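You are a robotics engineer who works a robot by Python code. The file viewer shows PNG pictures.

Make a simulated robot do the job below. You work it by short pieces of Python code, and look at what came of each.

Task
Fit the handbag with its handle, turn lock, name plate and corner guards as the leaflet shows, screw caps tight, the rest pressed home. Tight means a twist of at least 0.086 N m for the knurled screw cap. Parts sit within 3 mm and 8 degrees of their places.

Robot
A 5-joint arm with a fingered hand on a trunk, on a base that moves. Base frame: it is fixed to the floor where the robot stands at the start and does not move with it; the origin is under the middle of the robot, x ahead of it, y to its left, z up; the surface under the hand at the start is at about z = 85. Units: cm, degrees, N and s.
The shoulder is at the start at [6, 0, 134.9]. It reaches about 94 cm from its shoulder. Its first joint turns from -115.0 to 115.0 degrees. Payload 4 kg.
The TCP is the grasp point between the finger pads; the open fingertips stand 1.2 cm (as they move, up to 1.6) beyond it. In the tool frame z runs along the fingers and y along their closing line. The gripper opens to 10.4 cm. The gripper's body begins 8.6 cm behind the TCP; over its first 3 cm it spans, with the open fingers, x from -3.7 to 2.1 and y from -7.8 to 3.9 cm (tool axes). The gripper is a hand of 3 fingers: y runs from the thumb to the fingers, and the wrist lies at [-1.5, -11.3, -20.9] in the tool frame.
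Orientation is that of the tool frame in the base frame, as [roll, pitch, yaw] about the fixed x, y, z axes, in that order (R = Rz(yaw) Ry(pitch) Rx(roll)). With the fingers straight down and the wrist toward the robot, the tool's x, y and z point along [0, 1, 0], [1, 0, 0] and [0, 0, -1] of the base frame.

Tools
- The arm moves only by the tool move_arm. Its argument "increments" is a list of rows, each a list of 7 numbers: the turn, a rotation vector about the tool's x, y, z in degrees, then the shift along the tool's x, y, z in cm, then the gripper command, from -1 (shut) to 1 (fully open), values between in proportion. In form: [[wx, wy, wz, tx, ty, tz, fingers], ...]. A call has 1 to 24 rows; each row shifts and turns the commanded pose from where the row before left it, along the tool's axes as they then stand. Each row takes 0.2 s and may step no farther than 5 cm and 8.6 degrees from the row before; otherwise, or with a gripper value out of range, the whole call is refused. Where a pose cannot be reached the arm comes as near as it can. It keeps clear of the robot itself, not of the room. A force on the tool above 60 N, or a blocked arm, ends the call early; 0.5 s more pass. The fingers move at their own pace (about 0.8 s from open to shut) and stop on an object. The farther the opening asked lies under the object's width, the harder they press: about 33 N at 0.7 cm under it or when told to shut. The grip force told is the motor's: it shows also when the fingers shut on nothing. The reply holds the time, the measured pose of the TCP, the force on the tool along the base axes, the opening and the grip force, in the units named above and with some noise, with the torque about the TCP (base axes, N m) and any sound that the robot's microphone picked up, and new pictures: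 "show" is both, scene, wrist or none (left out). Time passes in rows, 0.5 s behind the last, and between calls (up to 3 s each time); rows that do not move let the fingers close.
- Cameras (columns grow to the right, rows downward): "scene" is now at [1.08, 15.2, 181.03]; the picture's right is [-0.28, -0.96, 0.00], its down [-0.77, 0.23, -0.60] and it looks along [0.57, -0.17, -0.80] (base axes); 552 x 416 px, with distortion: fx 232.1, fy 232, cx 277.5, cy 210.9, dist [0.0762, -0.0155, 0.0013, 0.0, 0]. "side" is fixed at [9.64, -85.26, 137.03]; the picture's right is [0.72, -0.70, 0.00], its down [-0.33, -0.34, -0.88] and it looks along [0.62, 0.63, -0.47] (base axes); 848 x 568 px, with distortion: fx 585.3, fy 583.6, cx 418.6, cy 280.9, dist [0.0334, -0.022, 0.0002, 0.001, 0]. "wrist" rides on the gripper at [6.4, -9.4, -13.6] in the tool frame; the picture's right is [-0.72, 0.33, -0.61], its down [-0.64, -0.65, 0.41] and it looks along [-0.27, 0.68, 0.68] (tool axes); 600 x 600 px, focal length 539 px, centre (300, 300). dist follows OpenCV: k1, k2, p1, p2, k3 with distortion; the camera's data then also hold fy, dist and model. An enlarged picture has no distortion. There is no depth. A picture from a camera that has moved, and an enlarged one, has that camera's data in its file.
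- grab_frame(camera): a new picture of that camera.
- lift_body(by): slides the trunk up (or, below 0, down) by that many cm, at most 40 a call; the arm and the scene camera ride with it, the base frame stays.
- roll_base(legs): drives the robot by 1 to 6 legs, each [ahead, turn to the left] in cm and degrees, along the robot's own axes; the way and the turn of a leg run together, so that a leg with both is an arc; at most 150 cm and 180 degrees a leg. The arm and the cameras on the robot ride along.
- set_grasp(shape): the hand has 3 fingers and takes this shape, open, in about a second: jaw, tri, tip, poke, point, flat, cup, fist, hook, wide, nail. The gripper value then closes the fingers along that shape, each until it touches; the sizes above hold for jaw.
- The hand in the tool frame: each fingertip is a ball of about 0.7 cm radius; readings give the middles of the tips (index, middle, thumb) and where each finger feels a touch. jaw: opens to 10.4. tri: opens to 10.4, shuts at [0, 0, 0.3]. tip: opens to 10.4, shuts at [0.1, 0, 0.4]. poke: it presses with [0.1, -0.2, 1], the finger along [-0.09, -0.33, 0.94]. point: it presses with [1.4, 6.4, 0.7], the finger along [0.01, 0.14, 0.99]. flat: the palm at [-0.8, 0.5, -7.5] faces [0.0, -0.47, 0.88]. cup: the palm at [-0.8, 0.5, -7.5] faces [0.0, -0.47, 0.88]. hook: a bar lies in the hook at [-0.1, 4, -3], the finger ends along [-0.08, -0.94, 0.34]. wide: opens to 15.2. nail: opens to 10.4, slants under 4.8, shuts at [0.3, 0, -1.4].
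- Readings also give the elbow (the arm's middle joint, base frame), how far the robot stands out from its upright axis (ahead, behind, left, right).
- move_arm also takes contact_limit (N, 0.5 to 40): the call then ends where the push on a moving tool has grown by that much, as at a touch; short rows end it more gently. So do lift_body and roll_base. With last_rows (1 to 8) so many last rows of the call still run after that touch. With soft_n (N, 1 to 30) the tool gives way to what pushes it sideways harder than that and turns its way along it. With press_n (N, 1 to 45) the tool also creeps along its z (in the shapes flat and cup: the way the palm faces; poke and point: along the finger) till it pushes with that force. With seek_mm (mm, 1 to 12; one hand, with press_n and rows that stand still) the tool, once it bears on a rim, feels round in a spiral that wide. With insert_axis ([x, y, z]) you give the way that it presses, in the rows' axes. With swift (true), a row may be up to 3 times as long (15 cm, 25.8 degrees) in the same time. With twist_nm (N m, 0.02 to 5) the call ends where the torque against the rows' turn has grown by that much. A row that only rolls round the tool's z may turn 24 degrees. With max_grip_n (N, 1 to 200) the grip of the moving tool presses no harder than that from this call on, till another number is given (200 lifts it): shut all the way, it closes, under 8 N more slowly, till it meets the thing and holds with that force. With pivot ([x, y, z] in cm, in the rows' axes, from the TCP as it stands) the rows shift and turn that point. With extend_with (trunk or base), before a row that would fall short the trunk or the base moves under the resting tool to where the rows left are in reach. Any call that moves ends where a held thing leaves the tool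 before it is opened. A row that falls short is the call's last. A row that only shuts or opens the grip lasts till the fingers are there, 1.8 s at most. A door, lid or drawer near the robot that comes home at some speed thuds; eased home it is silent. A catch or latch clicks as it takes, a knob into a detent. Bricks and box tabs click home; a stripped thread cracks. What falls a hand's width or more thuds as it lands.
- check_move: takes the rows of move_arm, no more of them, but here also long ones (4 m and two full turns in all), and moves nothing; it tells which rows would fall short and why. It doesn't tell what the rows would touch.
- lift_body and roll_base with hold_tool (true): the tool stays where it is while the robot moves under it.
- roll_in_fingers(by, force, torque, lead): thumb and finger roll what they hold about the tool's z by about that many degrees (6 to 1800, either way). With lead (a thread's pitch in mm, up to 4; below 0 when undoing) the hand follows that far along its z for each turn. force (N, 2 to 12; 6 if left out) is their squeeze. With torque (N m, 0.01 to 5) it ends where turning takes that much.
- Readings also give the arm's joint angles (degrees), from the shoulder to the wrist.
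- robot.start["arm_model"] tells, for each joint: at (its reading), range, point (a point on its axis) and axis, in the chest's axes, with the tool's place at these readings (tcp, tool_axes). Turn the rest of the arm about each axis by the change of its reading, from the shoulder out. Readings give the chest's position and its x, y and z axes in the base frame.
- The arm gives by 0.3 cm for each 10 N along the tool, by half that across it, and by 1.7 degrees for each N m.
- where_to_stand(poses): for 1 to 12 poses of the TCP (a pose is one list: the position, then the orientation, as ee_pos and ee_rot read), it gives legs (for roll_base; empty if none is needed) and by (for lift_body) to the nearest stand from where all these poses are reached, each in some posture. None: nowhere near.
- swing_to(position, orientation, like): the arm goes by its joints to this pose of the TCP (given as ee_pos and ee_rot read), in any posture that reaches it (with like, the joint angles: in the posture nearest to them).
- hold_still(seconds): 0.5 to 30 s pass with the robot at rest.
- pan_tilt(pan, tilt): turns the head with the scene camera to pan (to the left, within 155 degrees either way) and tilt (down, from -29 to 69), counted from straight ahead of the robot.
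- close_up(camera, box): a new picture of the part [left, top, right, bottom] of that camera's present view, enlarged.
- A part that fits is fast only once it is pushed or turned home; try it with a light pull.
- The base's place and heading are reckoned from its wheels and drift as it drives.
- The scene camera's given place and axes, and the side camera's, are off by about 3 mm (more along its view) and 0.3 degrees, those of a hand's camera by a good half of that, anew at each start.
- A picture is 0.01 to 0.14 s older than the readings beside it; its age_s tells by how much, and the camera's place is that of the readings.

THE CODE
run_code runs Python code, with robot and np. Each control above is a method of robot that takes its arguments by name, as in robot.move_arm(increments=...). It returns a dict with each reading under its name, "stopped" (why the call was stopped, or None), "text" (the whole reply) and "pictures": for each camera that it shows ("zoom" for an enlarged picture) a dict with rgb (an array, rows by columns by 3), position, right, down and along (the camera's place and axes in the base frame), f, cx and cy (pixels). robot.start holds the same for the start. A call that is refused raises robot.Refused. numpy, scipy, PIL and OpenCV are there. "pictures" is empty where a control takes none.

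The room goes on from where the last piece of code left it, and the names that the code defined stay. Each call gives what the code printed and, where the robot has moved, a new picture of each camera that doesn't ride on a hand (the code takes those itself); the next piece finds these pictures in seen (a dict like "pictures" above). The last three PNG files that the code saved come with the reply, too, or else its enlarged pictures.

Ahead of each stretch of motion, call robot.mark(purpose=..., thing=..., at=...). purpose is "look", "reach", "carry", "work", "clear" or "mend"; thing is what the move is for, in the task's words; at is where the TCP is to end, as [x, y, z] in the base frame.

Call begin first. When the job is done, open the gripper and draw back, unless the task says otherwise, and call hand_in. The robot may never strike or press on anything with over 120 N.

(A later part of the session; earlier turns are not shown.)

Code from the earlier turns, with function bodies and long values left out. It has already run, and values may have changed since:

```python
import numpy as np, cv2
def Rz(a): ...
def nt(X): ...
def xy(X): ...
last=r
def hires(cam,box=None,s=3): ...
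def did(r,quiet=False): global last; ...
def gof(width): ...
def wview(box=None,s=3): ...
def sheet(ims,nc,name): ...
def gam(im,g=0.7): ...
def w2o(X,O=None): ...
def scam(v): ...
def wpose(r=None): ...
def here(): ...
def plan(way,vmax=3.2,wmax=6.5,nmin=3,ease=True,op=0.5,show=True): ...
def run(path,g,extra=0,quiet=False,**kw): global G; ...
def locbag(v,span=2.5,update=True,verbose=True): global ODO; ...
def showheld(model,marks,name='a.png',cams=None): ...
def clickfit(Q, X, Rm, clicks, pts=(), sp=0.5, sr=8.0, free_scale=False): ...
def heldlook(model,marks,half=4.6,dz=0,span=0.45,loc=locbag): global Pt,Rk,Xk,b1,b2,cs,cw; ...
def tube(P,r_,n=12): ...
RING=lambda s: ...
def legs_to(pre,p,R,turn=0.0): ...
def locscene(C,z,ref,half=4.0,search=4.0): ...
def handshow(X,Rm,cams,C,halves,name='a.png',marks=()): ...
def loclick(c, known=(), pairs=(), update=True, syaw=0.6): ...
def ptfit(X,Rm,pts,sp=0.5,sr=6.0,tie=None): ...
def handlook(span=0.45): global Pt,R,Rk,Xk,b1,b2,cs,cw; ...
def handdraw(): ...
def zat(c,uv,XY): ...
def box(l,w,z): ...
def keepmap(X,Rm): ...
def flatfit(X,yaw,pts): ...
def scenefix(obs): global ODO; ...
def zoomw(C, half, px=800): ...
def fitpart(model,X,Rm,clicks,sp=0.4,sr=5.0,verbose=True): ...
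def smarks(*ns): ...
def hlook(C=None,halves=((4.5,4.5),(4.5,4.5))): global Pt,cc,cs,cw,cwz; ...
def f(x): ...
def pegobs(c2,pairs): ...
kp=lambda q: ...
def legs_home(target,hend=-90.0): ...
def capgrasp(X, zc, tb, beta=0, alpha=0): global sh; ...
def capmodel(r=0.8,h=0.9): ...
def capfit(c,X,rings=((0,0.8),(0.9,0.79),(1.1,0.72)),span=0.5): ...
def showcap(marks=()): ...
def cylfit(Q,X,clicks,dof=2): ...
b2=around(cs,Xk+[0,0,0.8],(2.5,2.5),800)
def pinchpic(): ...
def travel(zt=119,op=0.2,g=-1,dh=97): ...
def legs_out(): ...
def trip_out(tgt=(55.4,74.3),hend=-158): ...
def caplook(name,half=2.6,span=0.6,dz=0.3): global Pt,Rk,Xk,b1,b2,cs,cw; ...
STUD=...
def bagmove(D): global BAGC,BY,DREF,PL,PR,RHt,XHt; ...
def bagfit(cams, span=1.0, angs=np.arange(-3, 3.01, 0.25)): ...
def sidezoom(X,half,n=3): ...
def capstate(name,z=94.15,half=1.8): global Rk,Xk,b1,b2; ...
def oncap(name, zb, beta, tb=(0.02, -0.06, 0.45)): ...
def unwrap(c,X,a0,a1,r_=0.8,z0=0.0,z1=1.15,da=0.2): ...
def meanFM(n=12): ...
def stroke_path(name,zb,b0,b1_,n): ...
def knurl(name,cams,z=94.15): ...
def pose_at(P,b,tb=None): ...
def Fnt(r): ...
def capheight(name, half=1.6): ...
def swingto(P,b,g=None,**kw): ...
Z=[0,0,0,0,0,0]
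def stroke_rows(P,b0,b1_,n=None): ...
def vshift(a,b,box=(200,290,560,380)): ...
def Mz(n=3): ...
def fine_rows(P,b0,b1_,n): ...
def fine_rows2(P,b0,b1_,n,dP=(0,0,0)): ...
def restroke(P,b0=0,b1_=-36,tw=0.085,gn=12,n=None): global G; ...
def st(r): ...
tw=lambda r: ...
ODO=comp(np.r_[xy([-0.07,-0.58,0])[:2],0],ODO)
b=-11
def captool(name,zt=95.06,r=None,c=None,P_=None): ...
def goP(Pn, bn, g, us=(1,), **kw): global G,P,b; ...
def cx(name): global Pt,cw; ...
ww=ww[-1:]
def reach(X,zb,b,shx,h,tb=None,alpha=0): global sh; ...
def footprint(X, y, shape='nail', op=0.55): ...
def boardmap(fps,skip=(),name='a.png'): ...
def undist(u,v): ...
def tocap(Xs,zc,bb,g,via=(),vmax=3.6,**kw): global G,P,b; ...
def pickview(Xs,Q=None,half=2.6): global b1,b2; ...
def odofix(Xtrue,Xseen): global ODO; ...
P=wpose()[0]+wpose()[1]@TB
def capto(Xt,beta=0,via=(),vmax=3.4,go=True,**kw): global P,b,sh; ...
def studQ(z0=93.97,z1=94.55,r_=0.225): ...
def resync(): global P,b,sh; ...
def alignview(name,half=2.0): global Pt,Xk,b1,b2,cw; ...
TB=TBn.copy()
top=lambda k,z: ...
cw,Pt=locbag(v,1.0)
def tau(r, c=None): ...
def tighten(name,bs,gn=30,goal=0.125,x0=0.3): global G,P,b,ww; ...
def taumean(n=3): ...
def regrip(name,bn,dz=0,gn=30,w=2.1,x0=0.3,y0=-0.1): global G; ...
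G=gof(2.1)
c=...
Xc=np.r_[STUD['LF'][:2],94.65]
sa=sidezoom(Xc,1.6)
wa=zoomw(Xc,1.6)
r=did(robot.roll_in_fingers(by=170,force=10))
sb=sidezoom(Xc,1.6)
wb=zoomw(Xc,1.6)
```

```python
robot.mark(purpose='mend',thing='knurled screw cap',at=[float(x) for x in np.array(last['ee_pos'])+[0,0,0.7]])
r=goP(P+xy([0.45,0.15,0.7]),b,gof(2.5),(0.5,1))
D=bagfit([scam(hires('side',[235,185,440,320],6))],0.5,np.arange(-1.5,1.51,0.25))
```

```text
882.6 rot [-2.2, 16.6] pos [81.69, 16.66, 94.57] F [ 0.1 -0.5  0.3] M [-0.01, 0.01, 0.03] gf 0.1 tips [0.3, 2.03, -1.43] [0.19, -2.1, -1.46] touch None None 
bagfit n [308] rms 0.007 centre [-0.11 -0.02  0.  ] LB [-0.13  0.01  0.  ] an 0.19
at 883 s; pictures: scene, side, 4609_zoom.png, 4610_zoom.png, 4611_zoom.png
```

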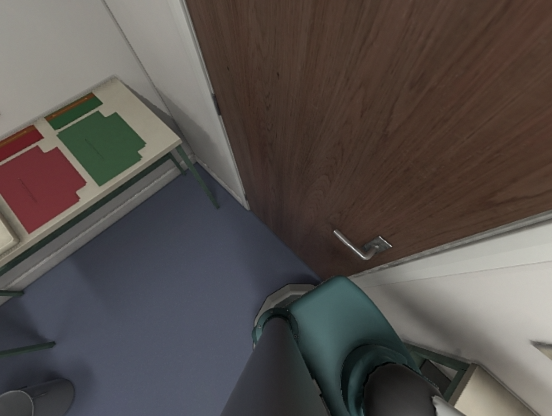

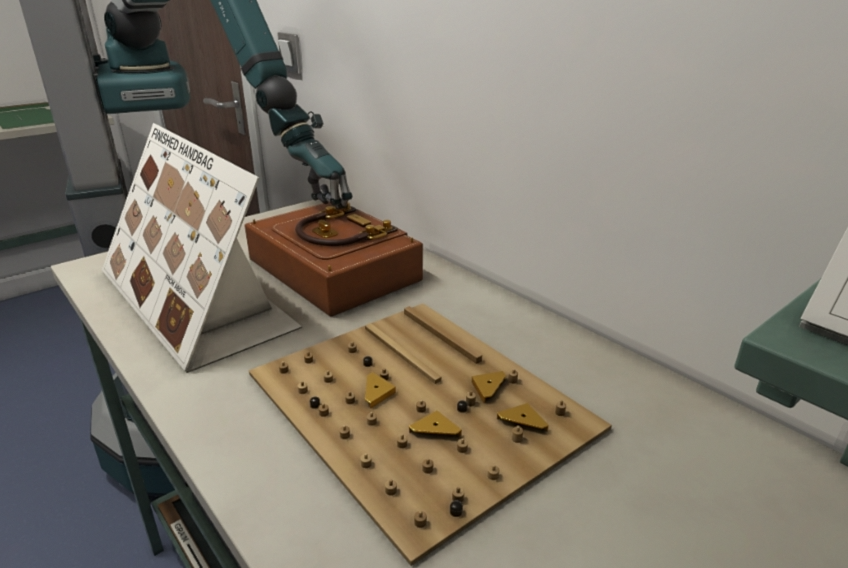

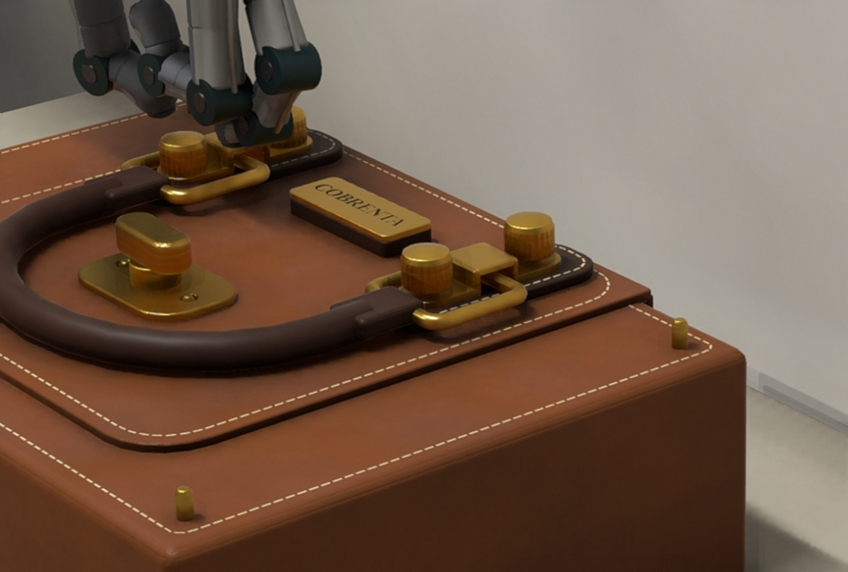

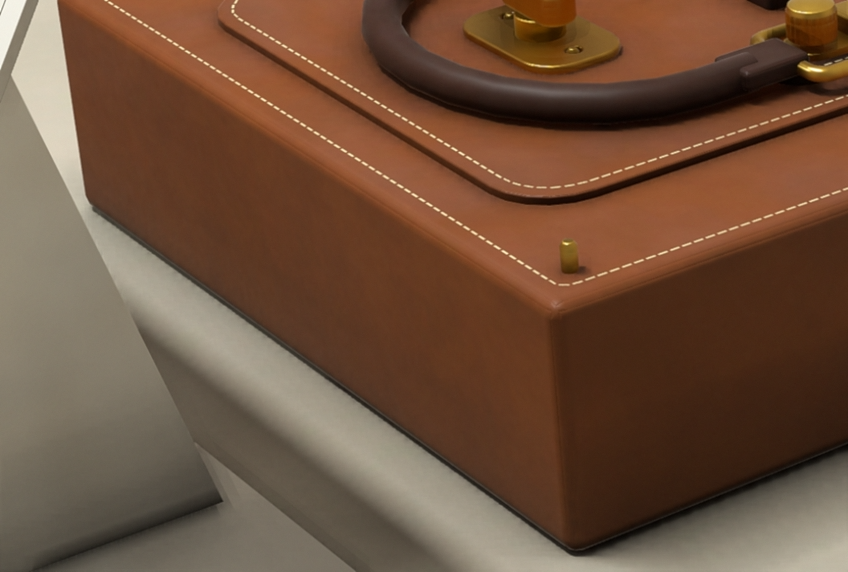

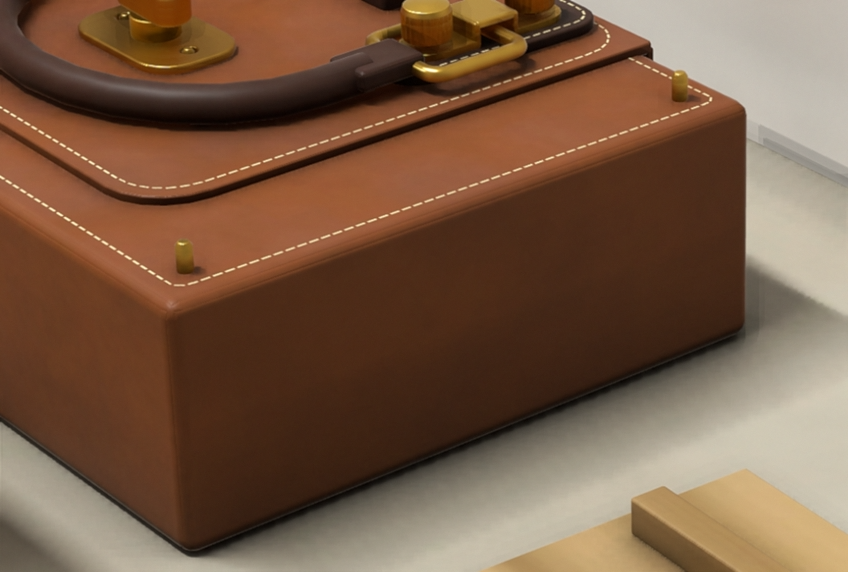

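```python
bagmove(D)
robot.mark(purpose='work',thing='knurled screw cap',at=[float(x) for x in np.array(last['ee_pos'])+[-0.5,0,-0.8]])
def settb(tb):
    global TB,P
    p,R=pose_at(P,b)[:2];TB=np.array(tb);P=p+R@TB
TBl=[0.22,-0.11,-0.85];settb(TBl)
c=cx('LF');print(captool('LF'),nt(Pt+wpose()[1]@TB));zv=(Pt+wpose()[1]@TB)[2];zo=captool('LF')[1]
R=wpose()[1];d=R@[c[0]-0.22,c[1]+0.11,0]*[1,1,0];r=goP(P+d+[0,0,94.55-(zv+zo)/2],8,gof(2.1),(0.3,0.6,0.85,1))
c=cx('LF');print(captool('LF'),nt(Pt+wpose()[1]@TB))
if np.hypot(c[0]-0.22,c[1]+0.11)>0.15: R=wpose()[1];r=goP(P+R@[c[0]-0.22,c[1]+0.11,0]*[1,1,0]*0.8,b,G)
r=did(robot.move_arm(increments=[Z+[-1]],max_grip_n=7),True);G=-1;st(r)
r=did(robot.move_arm(increments=[Z+[-1]],max_grip_n=30),True);st(r)
if tw(r)>2.1: r=tighten('LF',(2,-3.5,-9,-14,-19),x0=0.22);taumean(2)
```

```text
bag centre moved [-0.11 -0.02  0.  ] 0.19
(array([-0.36, -0.04, -0.85]), 95.4) [74.16 12.05 95.5 ]
883.8 rot [7.9, 30.3] pos [81.02, 16.25, 93.51] F [ 0.2 -0.3  0.8] M [-0.01, -0.02, 0.02] gf 0.1 tips [0.2, 1.84, -1.26] [0.3, -1.79, -1.47] touch [[0.56, 2.19, -0.61], None, None] None 
(array([-0.18,  0.84, -0.85]), 94.43) [73.67 13.06 94.53]
884.4 rot [7.9, 30.2] pos [81.12, 15.74, 93.62] F [-1.7  4.4  1.3] M [-0.02, 0.0, 0.0] gf 0.1 tips [0.33, 1.81, -1.51] [0.26, -1.83, -1.37] touch [None, None, [0.33, -1.47, -1.16]] None 
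885.1 rot [7.9, 30.2] pos [81.12, 15.73, 93.59] F [-0.1  4.4  1.1] M [-0.08, -0.01, 0.0] gf 0.1 tips [0.31, 1.06, -1.38] [0.28, -2.03, -1.42] touch [None, None, [0.13, -1.43, -1.43]] None 
885.9 rot [7.9, 30.3] pos [81.11, 15.91, 93.75] F [-1.1  5.9  2.3] M [0.02, 0.02, 0.07] gf 29.7 tips [0.32, 0.76, -1.27] [0.33, -1.72, -1.39] touch [[0.03, 0.33, -0.81], None, [0.22, -1.11, -0.95]] None 
886.9 rot [2.1, 22.1] pos [81.19, 16.04, 93.73] F [-1.6  9.1  4.3] M [-0.14, 0.0, 0.09] gf 30.0 tips [0.31, 0.79, -1.19] [0.19, -1.62, -1.39] touch [[0.03, 0.32, -0.75], None, [0.04, -1.17, -1.07]] None 
   cap x 0.23 tau 0.067
887.8 rot [-3.4, 14.5] pos [81.25, 16.03, 93.79] F [-2.5  6.4  2.2] M [-0.2, -0.03, 0.15] gf 30.2 tips [0.31, 0.79, -1.19] [0.12, -1.59, -1.29] touch [[-0.1, 0.33, -0.69], None, [0.14, -1.23, -1.11]] None 
   cap x 0.311 tau 0.137
888.7 rot [-8.8, 7.2] pos [81.3, 16.07, 93.81] F [-1.2  5.9  3.7] M [-0.12, 0.04, 0.14] gf 29.8 tips [0.38, 0.89, -1.18] [-0.13, -1.61, -1.32] touch [[-0.06, 0.46, -0.74], None, [-0.14, -1.19, -0.89]] None 
   cap x 0.187 tau 0.133
tau [0.13 0.19 0.18] mean 0.169
at 890 s; pictures: scene, side, b.png
```

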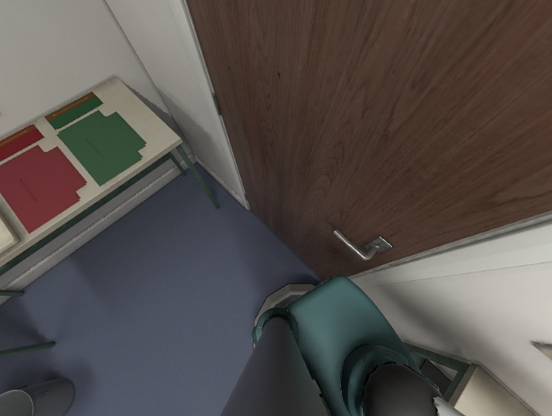

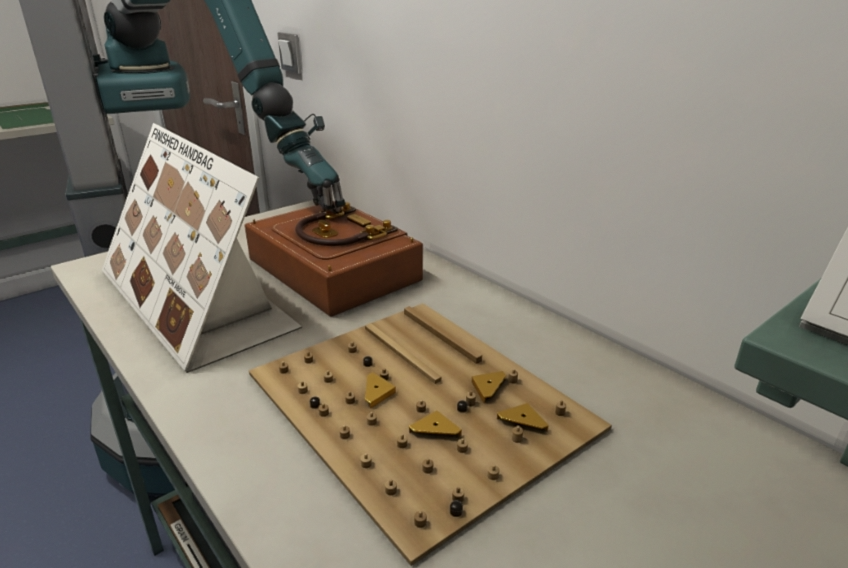

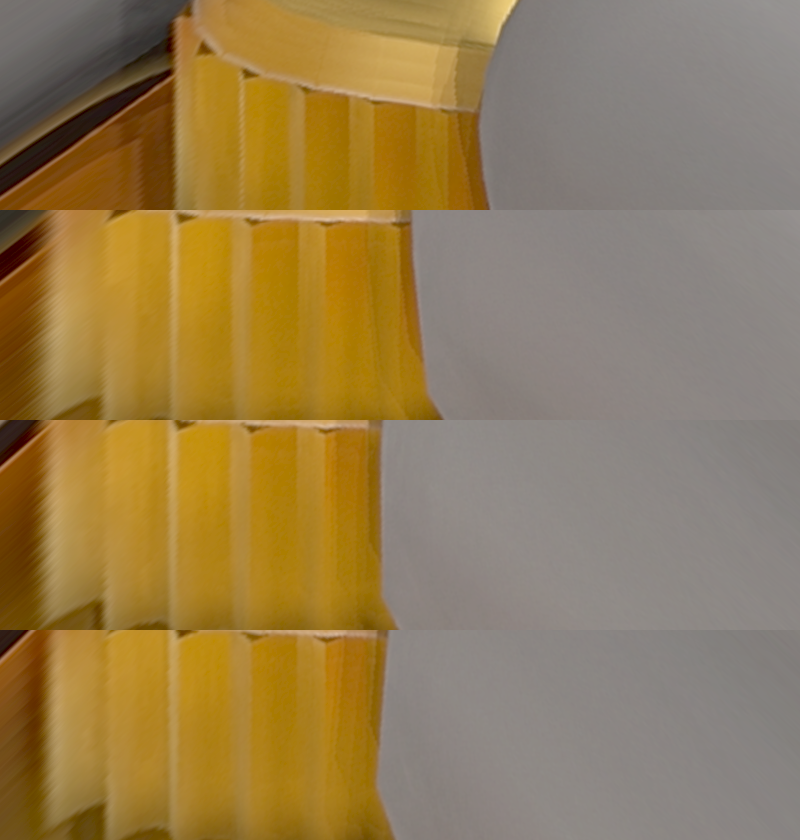

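```python
r=goP(P+xy([0,0.27,0.16]),-12,-1,(0.33,0.67,1),twist_nm=0.05)
M=[robot.hold_still(seconds=0.5) for i in range(3)];print([(Fnt(m),m['moment'],round(tau(m),3)) for m in M],round(tau(last),3))
print(cx('LF'));ww.append(zoomw(np.r_[STUD['LF'][:2],94.65],1.6));X0=np.r_[STUD['LF'][:2],93.96]
sheet([gam(unwrap(c,X0,-20,140)[40:250],0.55) for c in ww[1:]],1,'b.png');capstate('LF',93.96,2.6)
```

```text
890.5 rot [-11.9, 3.3] pos [81.34, 16.13, 93.72] F [-4.3  2.6 -1.2] M [-0.19, -0.02, 0.24] gf 30.2 tips [0.36, 0.98, -1.13] [-0.04, -1.45, -1.29] touch [[-0.06, 0.55, -0.72], None, [0.05, -1.04, -0.93]] None 
[(array([-3.4,  1.6, -1.4]), [-0.15, 0.01, 0.24], np.float64(0.235)), (array([-3.6,  1.8, -1.4]), [-0.2, -0.01, 0.21], np.float64(0.205)), (array([-4.5,  1.6, -1.4]), [-0.13, -0.01, 0.26], np.float64(0.254))] 0.234
[ 0.19 -0.41 -0.85]
at 892 s; pictures: scene, side, b.png, a.png
```

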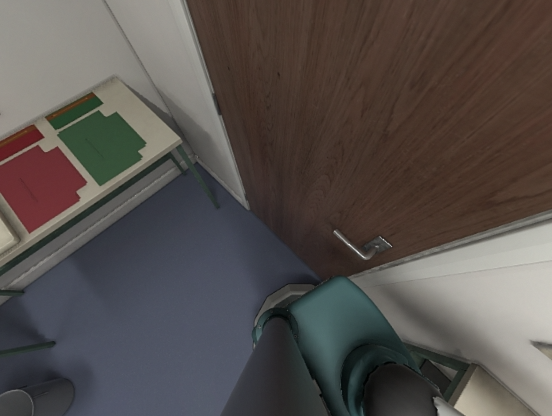

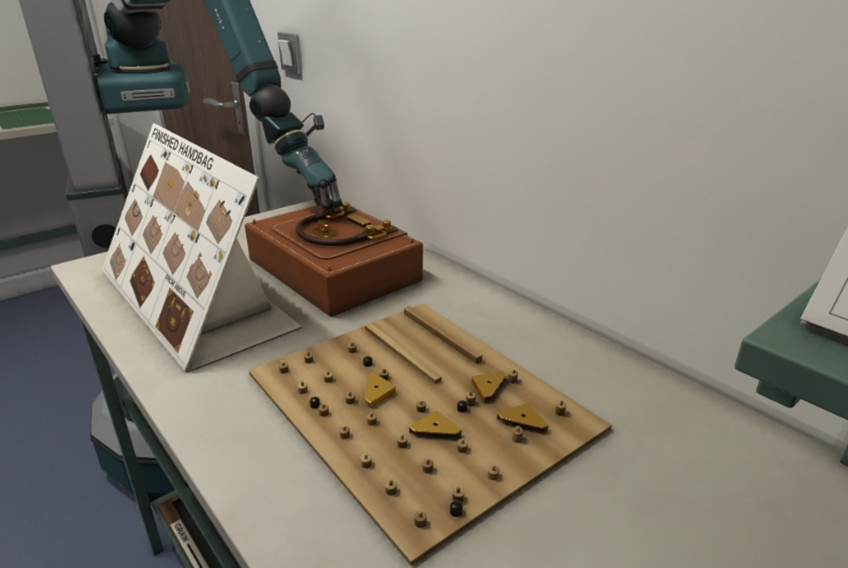

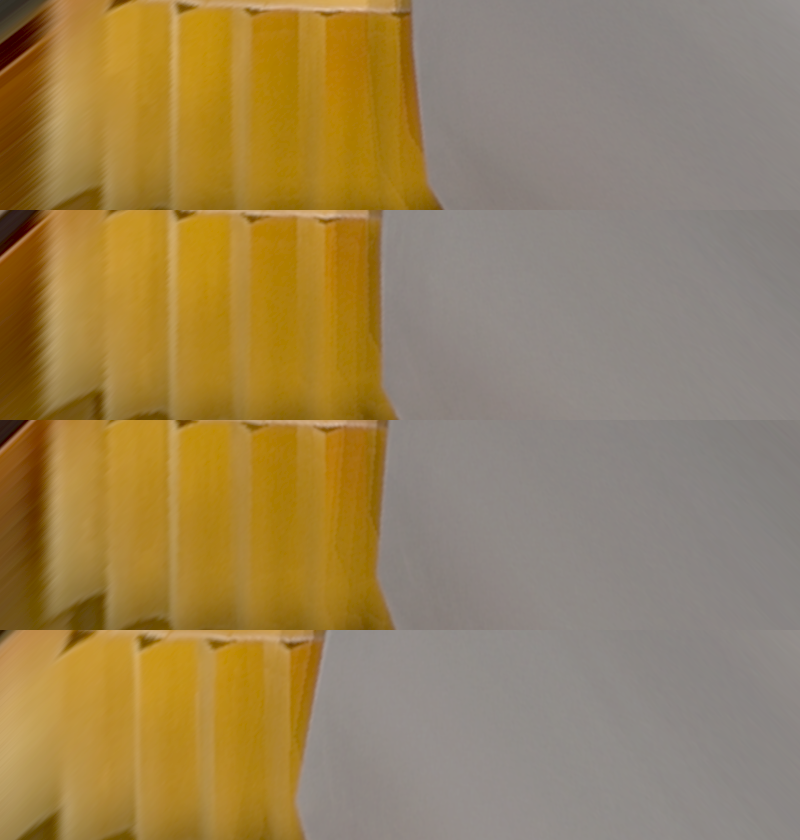

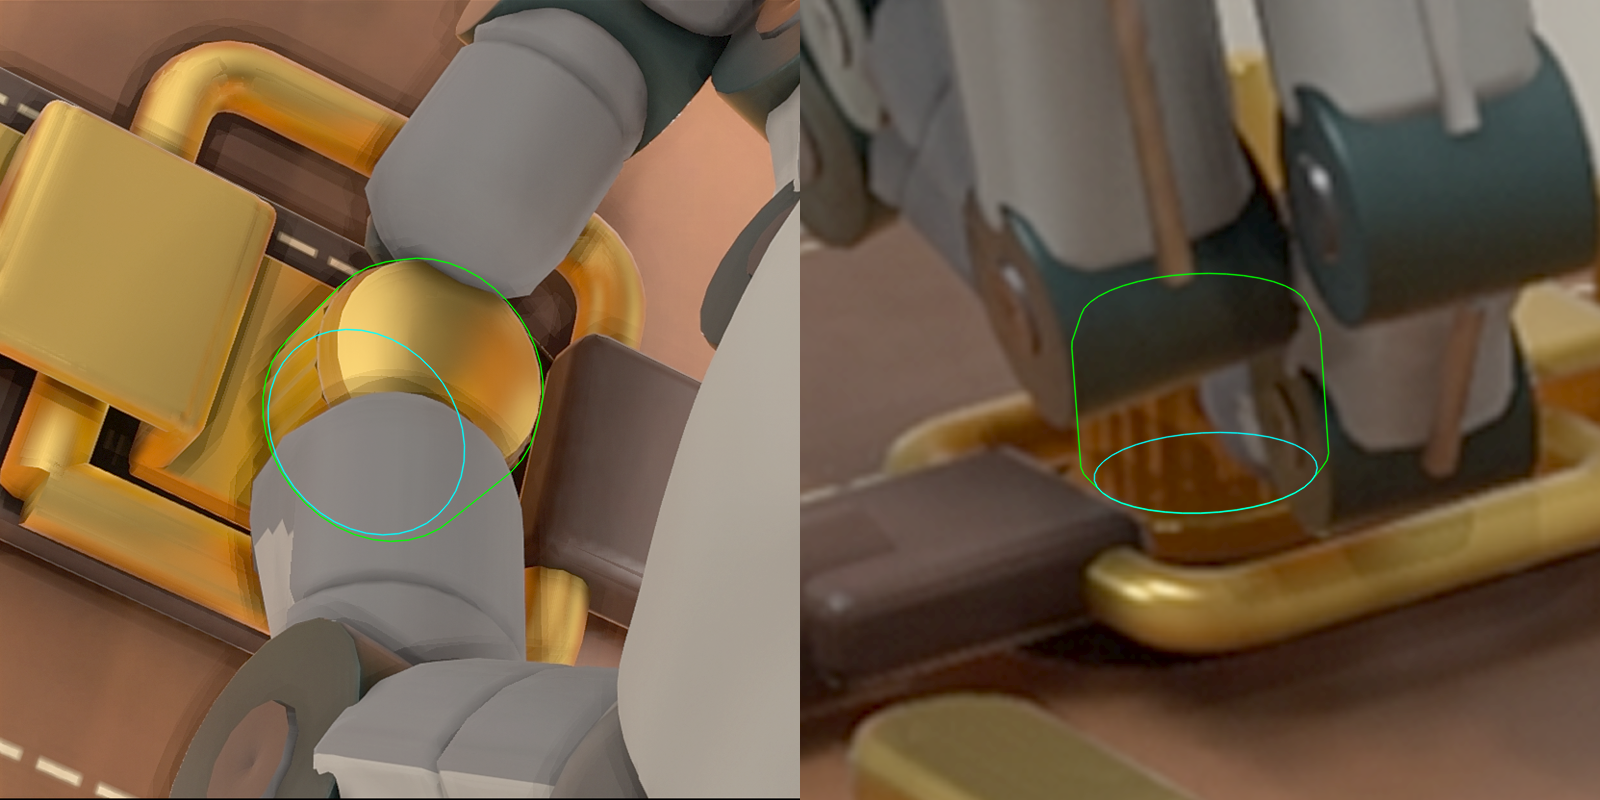

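```python
def cx(name,span=0.42):
    global cw,Pt
    v=wview();cw,Pt=locbag(v,span,verbose=False);return captool(name)[0]
robot.mark(purpose='clear',thing='knurled screw cap',at=[float(x) for x in np.array(last['ee_pos'])+[0,0,2]])
G=gof(2.4);r=did(robot.move_arm(increments=[Z+[G]],max_grip_n=7),True);st(r)
robot.mark(purpose='reach',thing='knurled screw cap',at=[float(x) for x in w2o(np.r_[STUD['RF'][:2],94.0])])
p,th,ro=here();X_=np.r_[STUD['RF'][:2],0];pe,the,roe,y=capgrasp(X_,96.2,TB,-2);print(y)
r=run(plan([(p+[0,0,1.8],th,ro),((p+pe)/2+[0,0,2.2],(th+the)/2,(ro+roe)/2),(pe+[0,0,0.8],the,roe),(pe,the,roe)],vmax=2.6,op=0.3),G);P=X_+[0,0,96.2];b=-2
D=bagfit([scam(hires('side',[235,185,440,320],6))],0.5,np.arange(-1.5,1.51,0.25))
v=wview();cw,Pt=locbag(v,0.8);print(captool('RF',95.26),nt(Pt+wpose()[1]@TB));capstate('RF',94.16,2.6)
```

```text
893.7 rot [-12.0, 3.2] pos [81.39, 16.16, 93.72] F [-1.8 -0.1  0.2] M [0.01, 0.02, 0.0] gf 0.0 tips [0.15, 1.98, -1.41] [0.13, -2.14, -1.45] touch None None 
-84.76171616087782
rows 8 clear {'fore': 15.8, 'upper': 22.5, 'hand': 16.0, 'cam': 23.9, 'tip': 26.9, 'fing': 21.8} qmin [66. 51. 56. -9.  3. 51.] qmax [66.9 70.  98.4 17.9 19.3 64.9]
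t 895.8 pos [83.39, 2.86, 95.4] rot [-179.6, -2.1, 14.6] F [0.1, -0.1, 0.7] M [0.02, 0.03, 0.0] w 2.54 gf 0.1 stop None
  q [67.0, 70.3, 0.0, 55.1, 0.0, 17.9, 3.4] base [53.66, 74.97, -5.5] chest [53.26, 75.14, 125.95] -5.65 tips [[0.15, 1.98, -1.41], [-0.78, -0.39, -4.8], [0.13, -1.91, -1.53]] {"joints allow a turn about the tool's z of": [0.0, 0.0], 'stops so far': 3}
  nt [73.4  -1.94 95.43] err [-0.16 -0.06  0.09] rot err [ 0.36 -0.05 -0.18]
bagfit n [295] rms 0.006 centre [ 0.   -0.01  0.  ] LB [ 0.   -0.01  0.  ] an -0.01
locbag n 65 of 106 rms 0.016 shift [0.11 0.02 0.05] rot [ 0.04  0.01 -0.1 ]
(array([ 0.29, -0.18, -0.85]), 96.3) [73.7  -1.8  96.35]
at 896 s; pictures: scene, side, a.png
```

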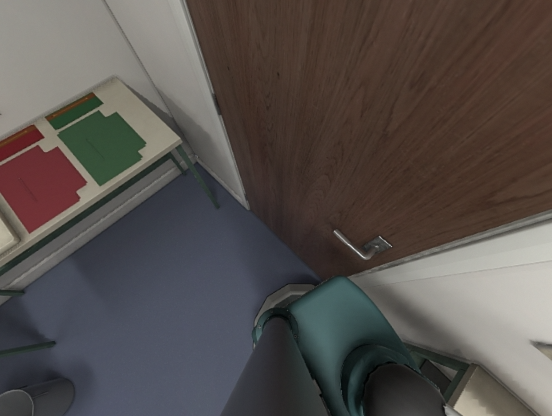

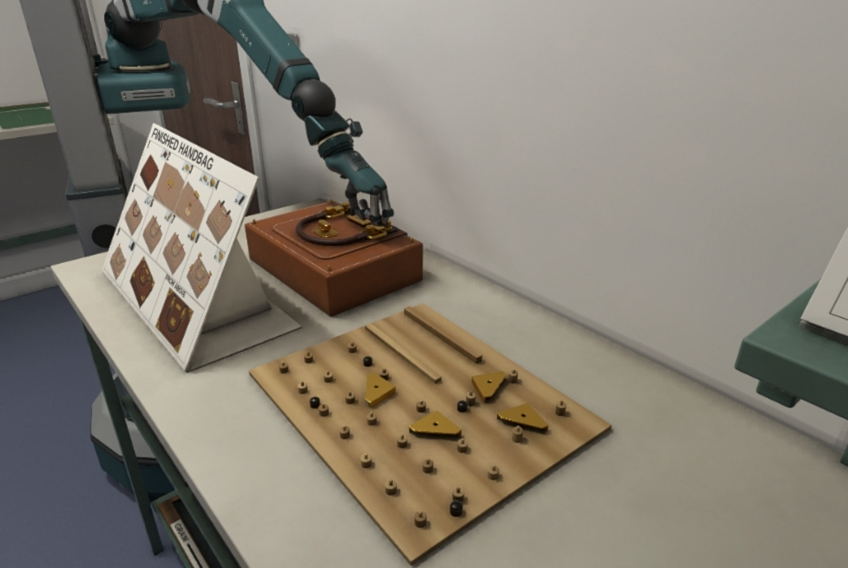

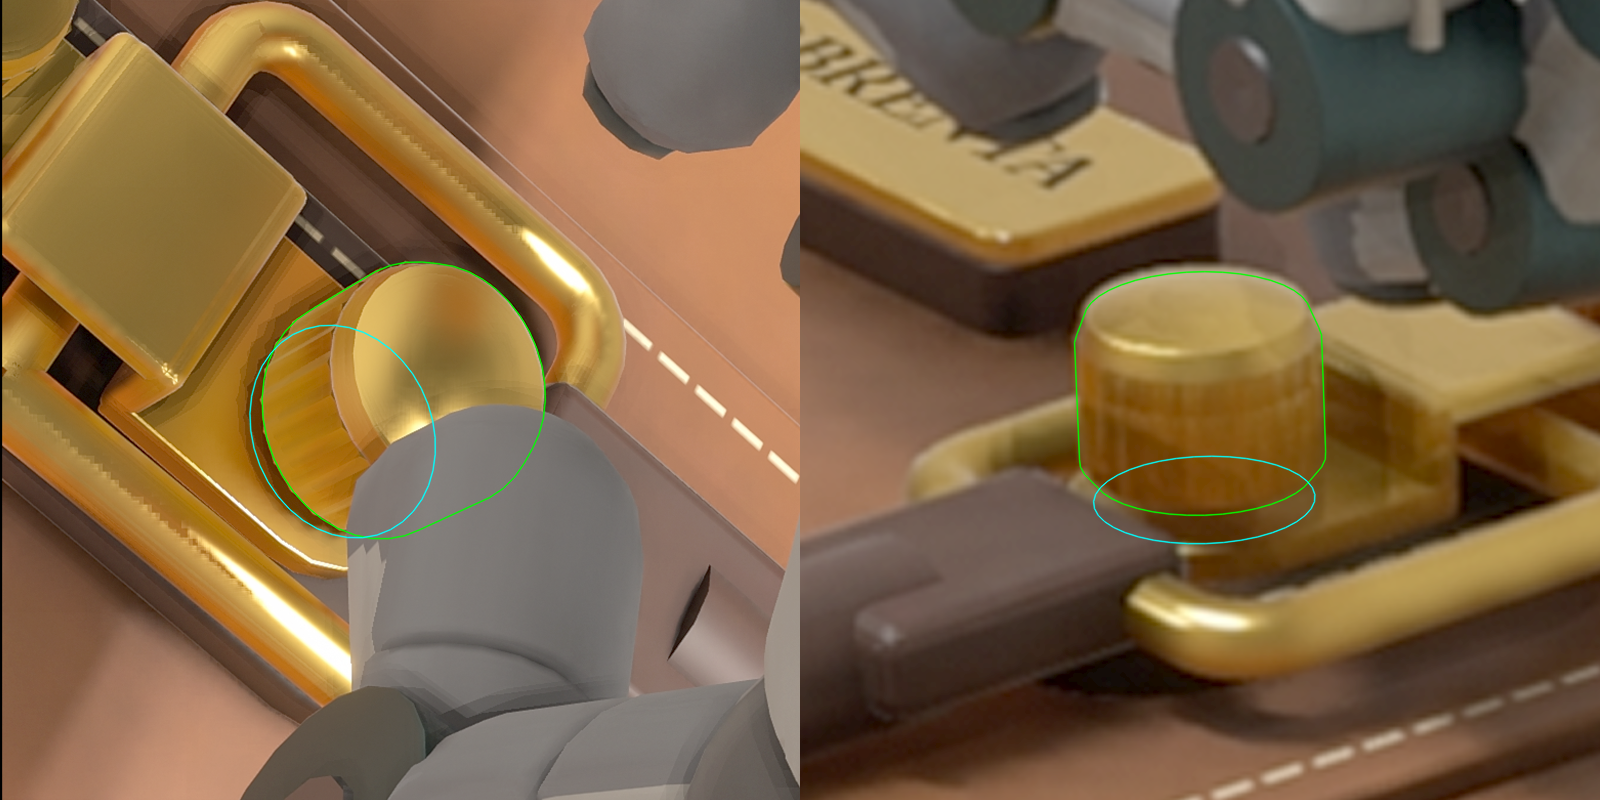

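```python
R=wpose()[1];resync();Pn=P+R@[0.03,-0.06,0]*[1,1,0];Pn[2]=94.76
r=goP(Pn,-2,gof(2.1),(0.2,0.5,0.8,1),contact_limit=1.5);c=cx('RF');print(captool('RF',95.26),nt(Pt+wpose()[1]@TB))
robot.mark(purpose='work',thing='knurled screw cap',at=[float(x) for x in last['ee_pos']])
c=captool('RF',95.26)[0]
if np.hypot(c[0]-0.25,c[1]+0.1)<0.2 and not r['stopped']:
    r=did(robot.roll_in_fingers(by=480,force=6));print(r['stopped'],r.get('heard'));cx('RF');print(captool('RF',95.15))
capstate('RF',94.04,2.0)
```

```text
897.0 rot [-2.1, 14.6] pos [83.41, 2.93, 93.61] F [-0.3 -0.4 -0.5] M [-0.01, -0.02, -0.01] gf 0.0 tips [0.32, 1.8, -1.4] [0.25, -1.87, -1.56] touch None None 
(array([ 0.35, -0.31, -0.85]), 94.55) [73.67 -1.86 94.68]
at 897 s; pictures: scene, side, a.png
```

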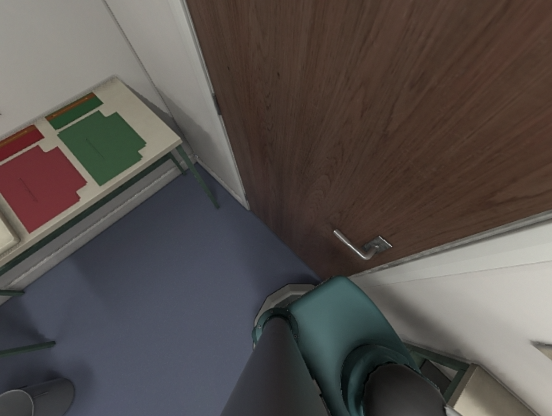

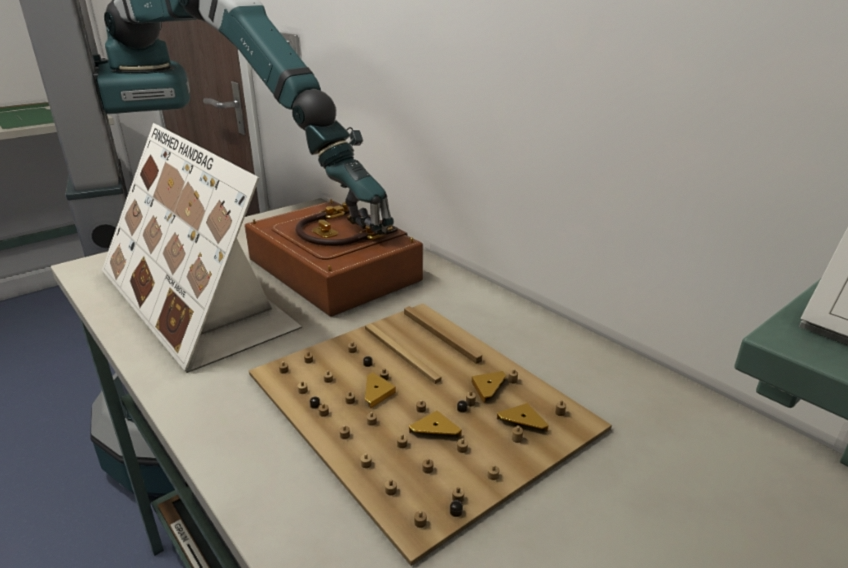

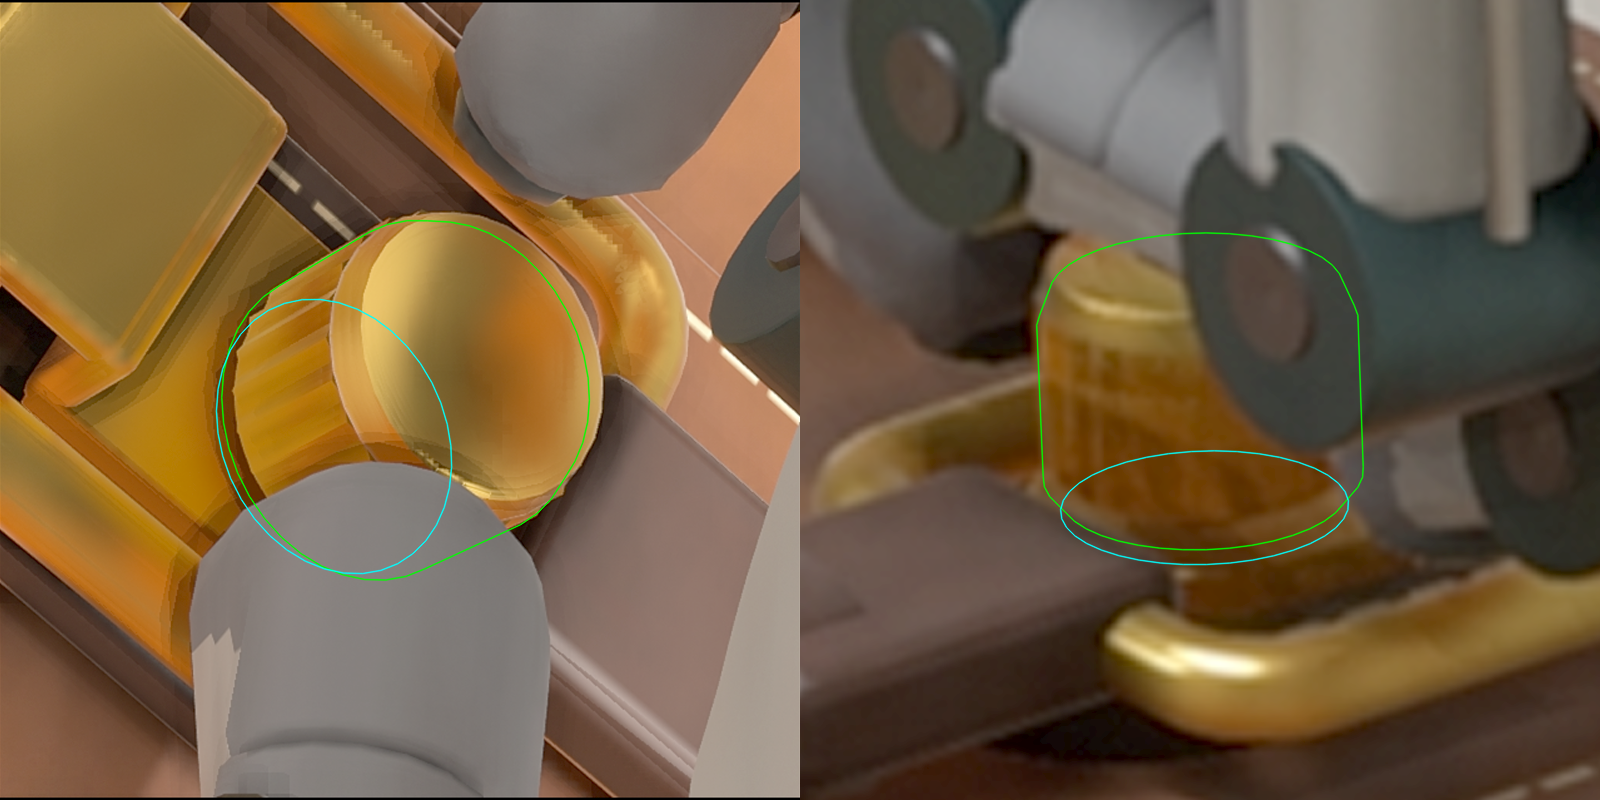

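```python
R=wpose()[1];r=goP(P+R@[0.09,-0.13,0]*[1,1,0]+[0,0,0.13],b,G);cx('RF');c=captool('RF',95.26);print(c,nt(Pt+wpose()[1]@TB),nt(STUD['RF']))
if np.hypot(c[0][0]-0.25,c[0][1]+0.1)<0.22:
    r=did(robot.roll_in_fingers(by=480,force=6));print(r['stopped'],r.get('heard'));cx('RF');print(captool('RF',95.15))
capstate('RF',94.04,2.0)
```

```text
897.6 rot [-2.2, 14.6] pos [83.51, 2.92, 93.94] F [ 0.5  0.4 -0.3] M [0.01, -0.02, 0.04] gf 0.1 tips [0.32, 1.8, -1.4] [0.25, -1.87, -1.56] touch None None 
(array([ 0.26, -0.12, -0.85]), 94.77) [73.71 -1.76 94.78] [73.74 -1.75 94.71]
t 924.3 pos [83.51, 2.94, 93.95] rot [-179.7, -2.2, 14.6] F [0.9, 0.0, 0.6] M [0.0, -0.02, 0.01] w 1.7 gf 0.1 stop None
  q [66.9, 72.0, 0.0, 54.4, 0.0, 16.8, 3.5] base [53.66, 74.97, -5.6] chest [53.26, 75.13, 125.95] -5.65 tips [[0.44, 1.55, -1.26], [-0.76, -0.26, -5.08], [0.2, -1.79, -1.54]] {'mean force': [0.29, -0.26, 0.42], 'stops so far': 3, 'fingers rolled': 469.0, 'strokes': 12}
None None
(array([ 0.19, -0.09, -0.85]), 94.81)
at 924 s; pictures: scene, side, a.png
```

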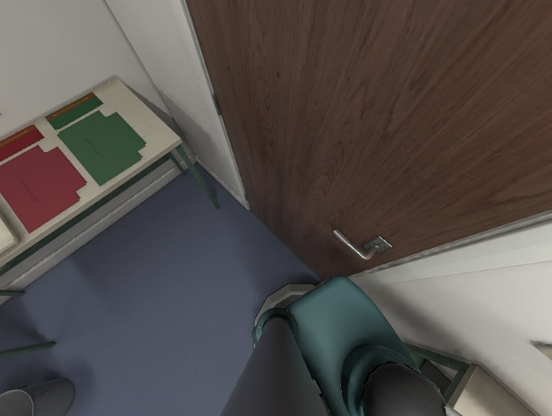

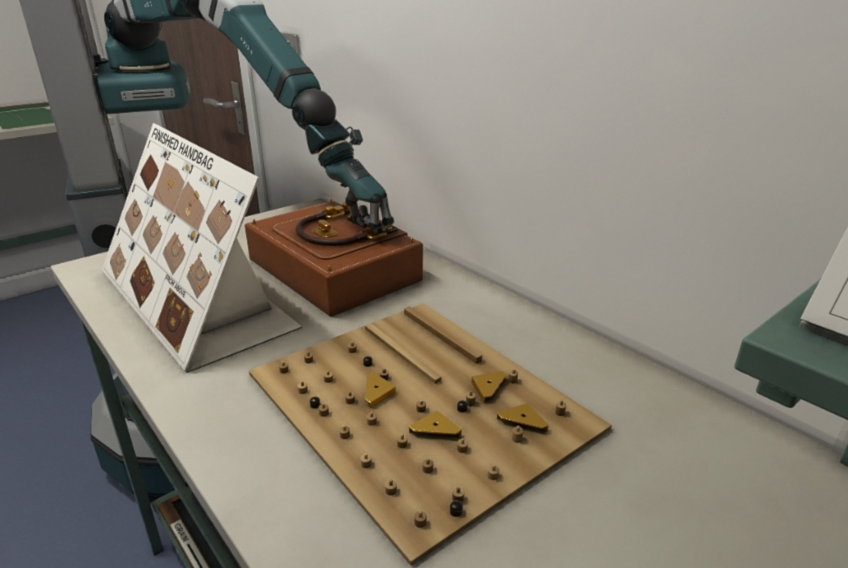

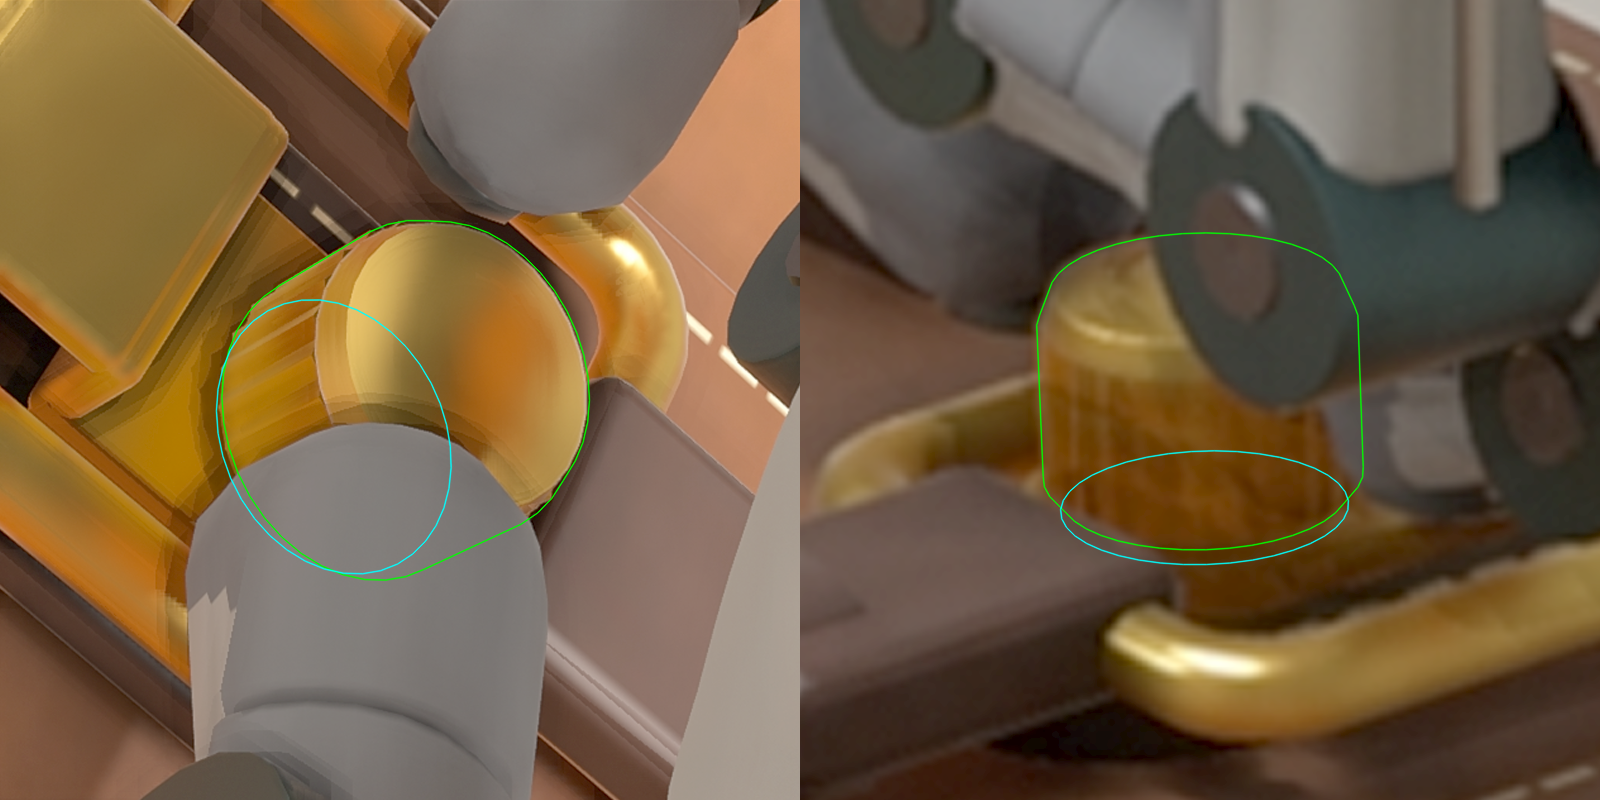

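```python
sa=b2;r=did(robot.roll_in_fingers(by=320,force=6));print(r['stopped'],r.get('heard'));cx('RF');print(captool('RF',95.06))
capstate('RF',94.04,2.0);print(vshift(sa,b2,(250,290,380,380))[0]*250/200)
```

```text
t 946.7 pos [83.52, 2.94, 93.95] rot [-179.7, -2.2, 14.6] F [-0.5, -0.1, -0.8] M [0.01, 0.03, 0.0] w 1.74 gf 0.0 stop None
  q [66.9, 72.0, 0.0, 54.4, 0.0, 16.8, 3.5] base [53.66, 74.97, -5.5] chest [53.26, 75.13, 125.95] -5.65 tips [[0.88, 1.54, -1.48], [-0.8, -0.26, -4.92], [-0.29, -1.58, -1.58]] {'mean force': [0.1, -0.21, 0.35], 'stops so far': 3, 'fingers rolled': 321.0, 'strokes': 10}
None None
(array([ 0.18, -0.1 , -0.85]), 94.81)
[0.07 0.12]
at 947 s; pictures: scene, side, a.png
```

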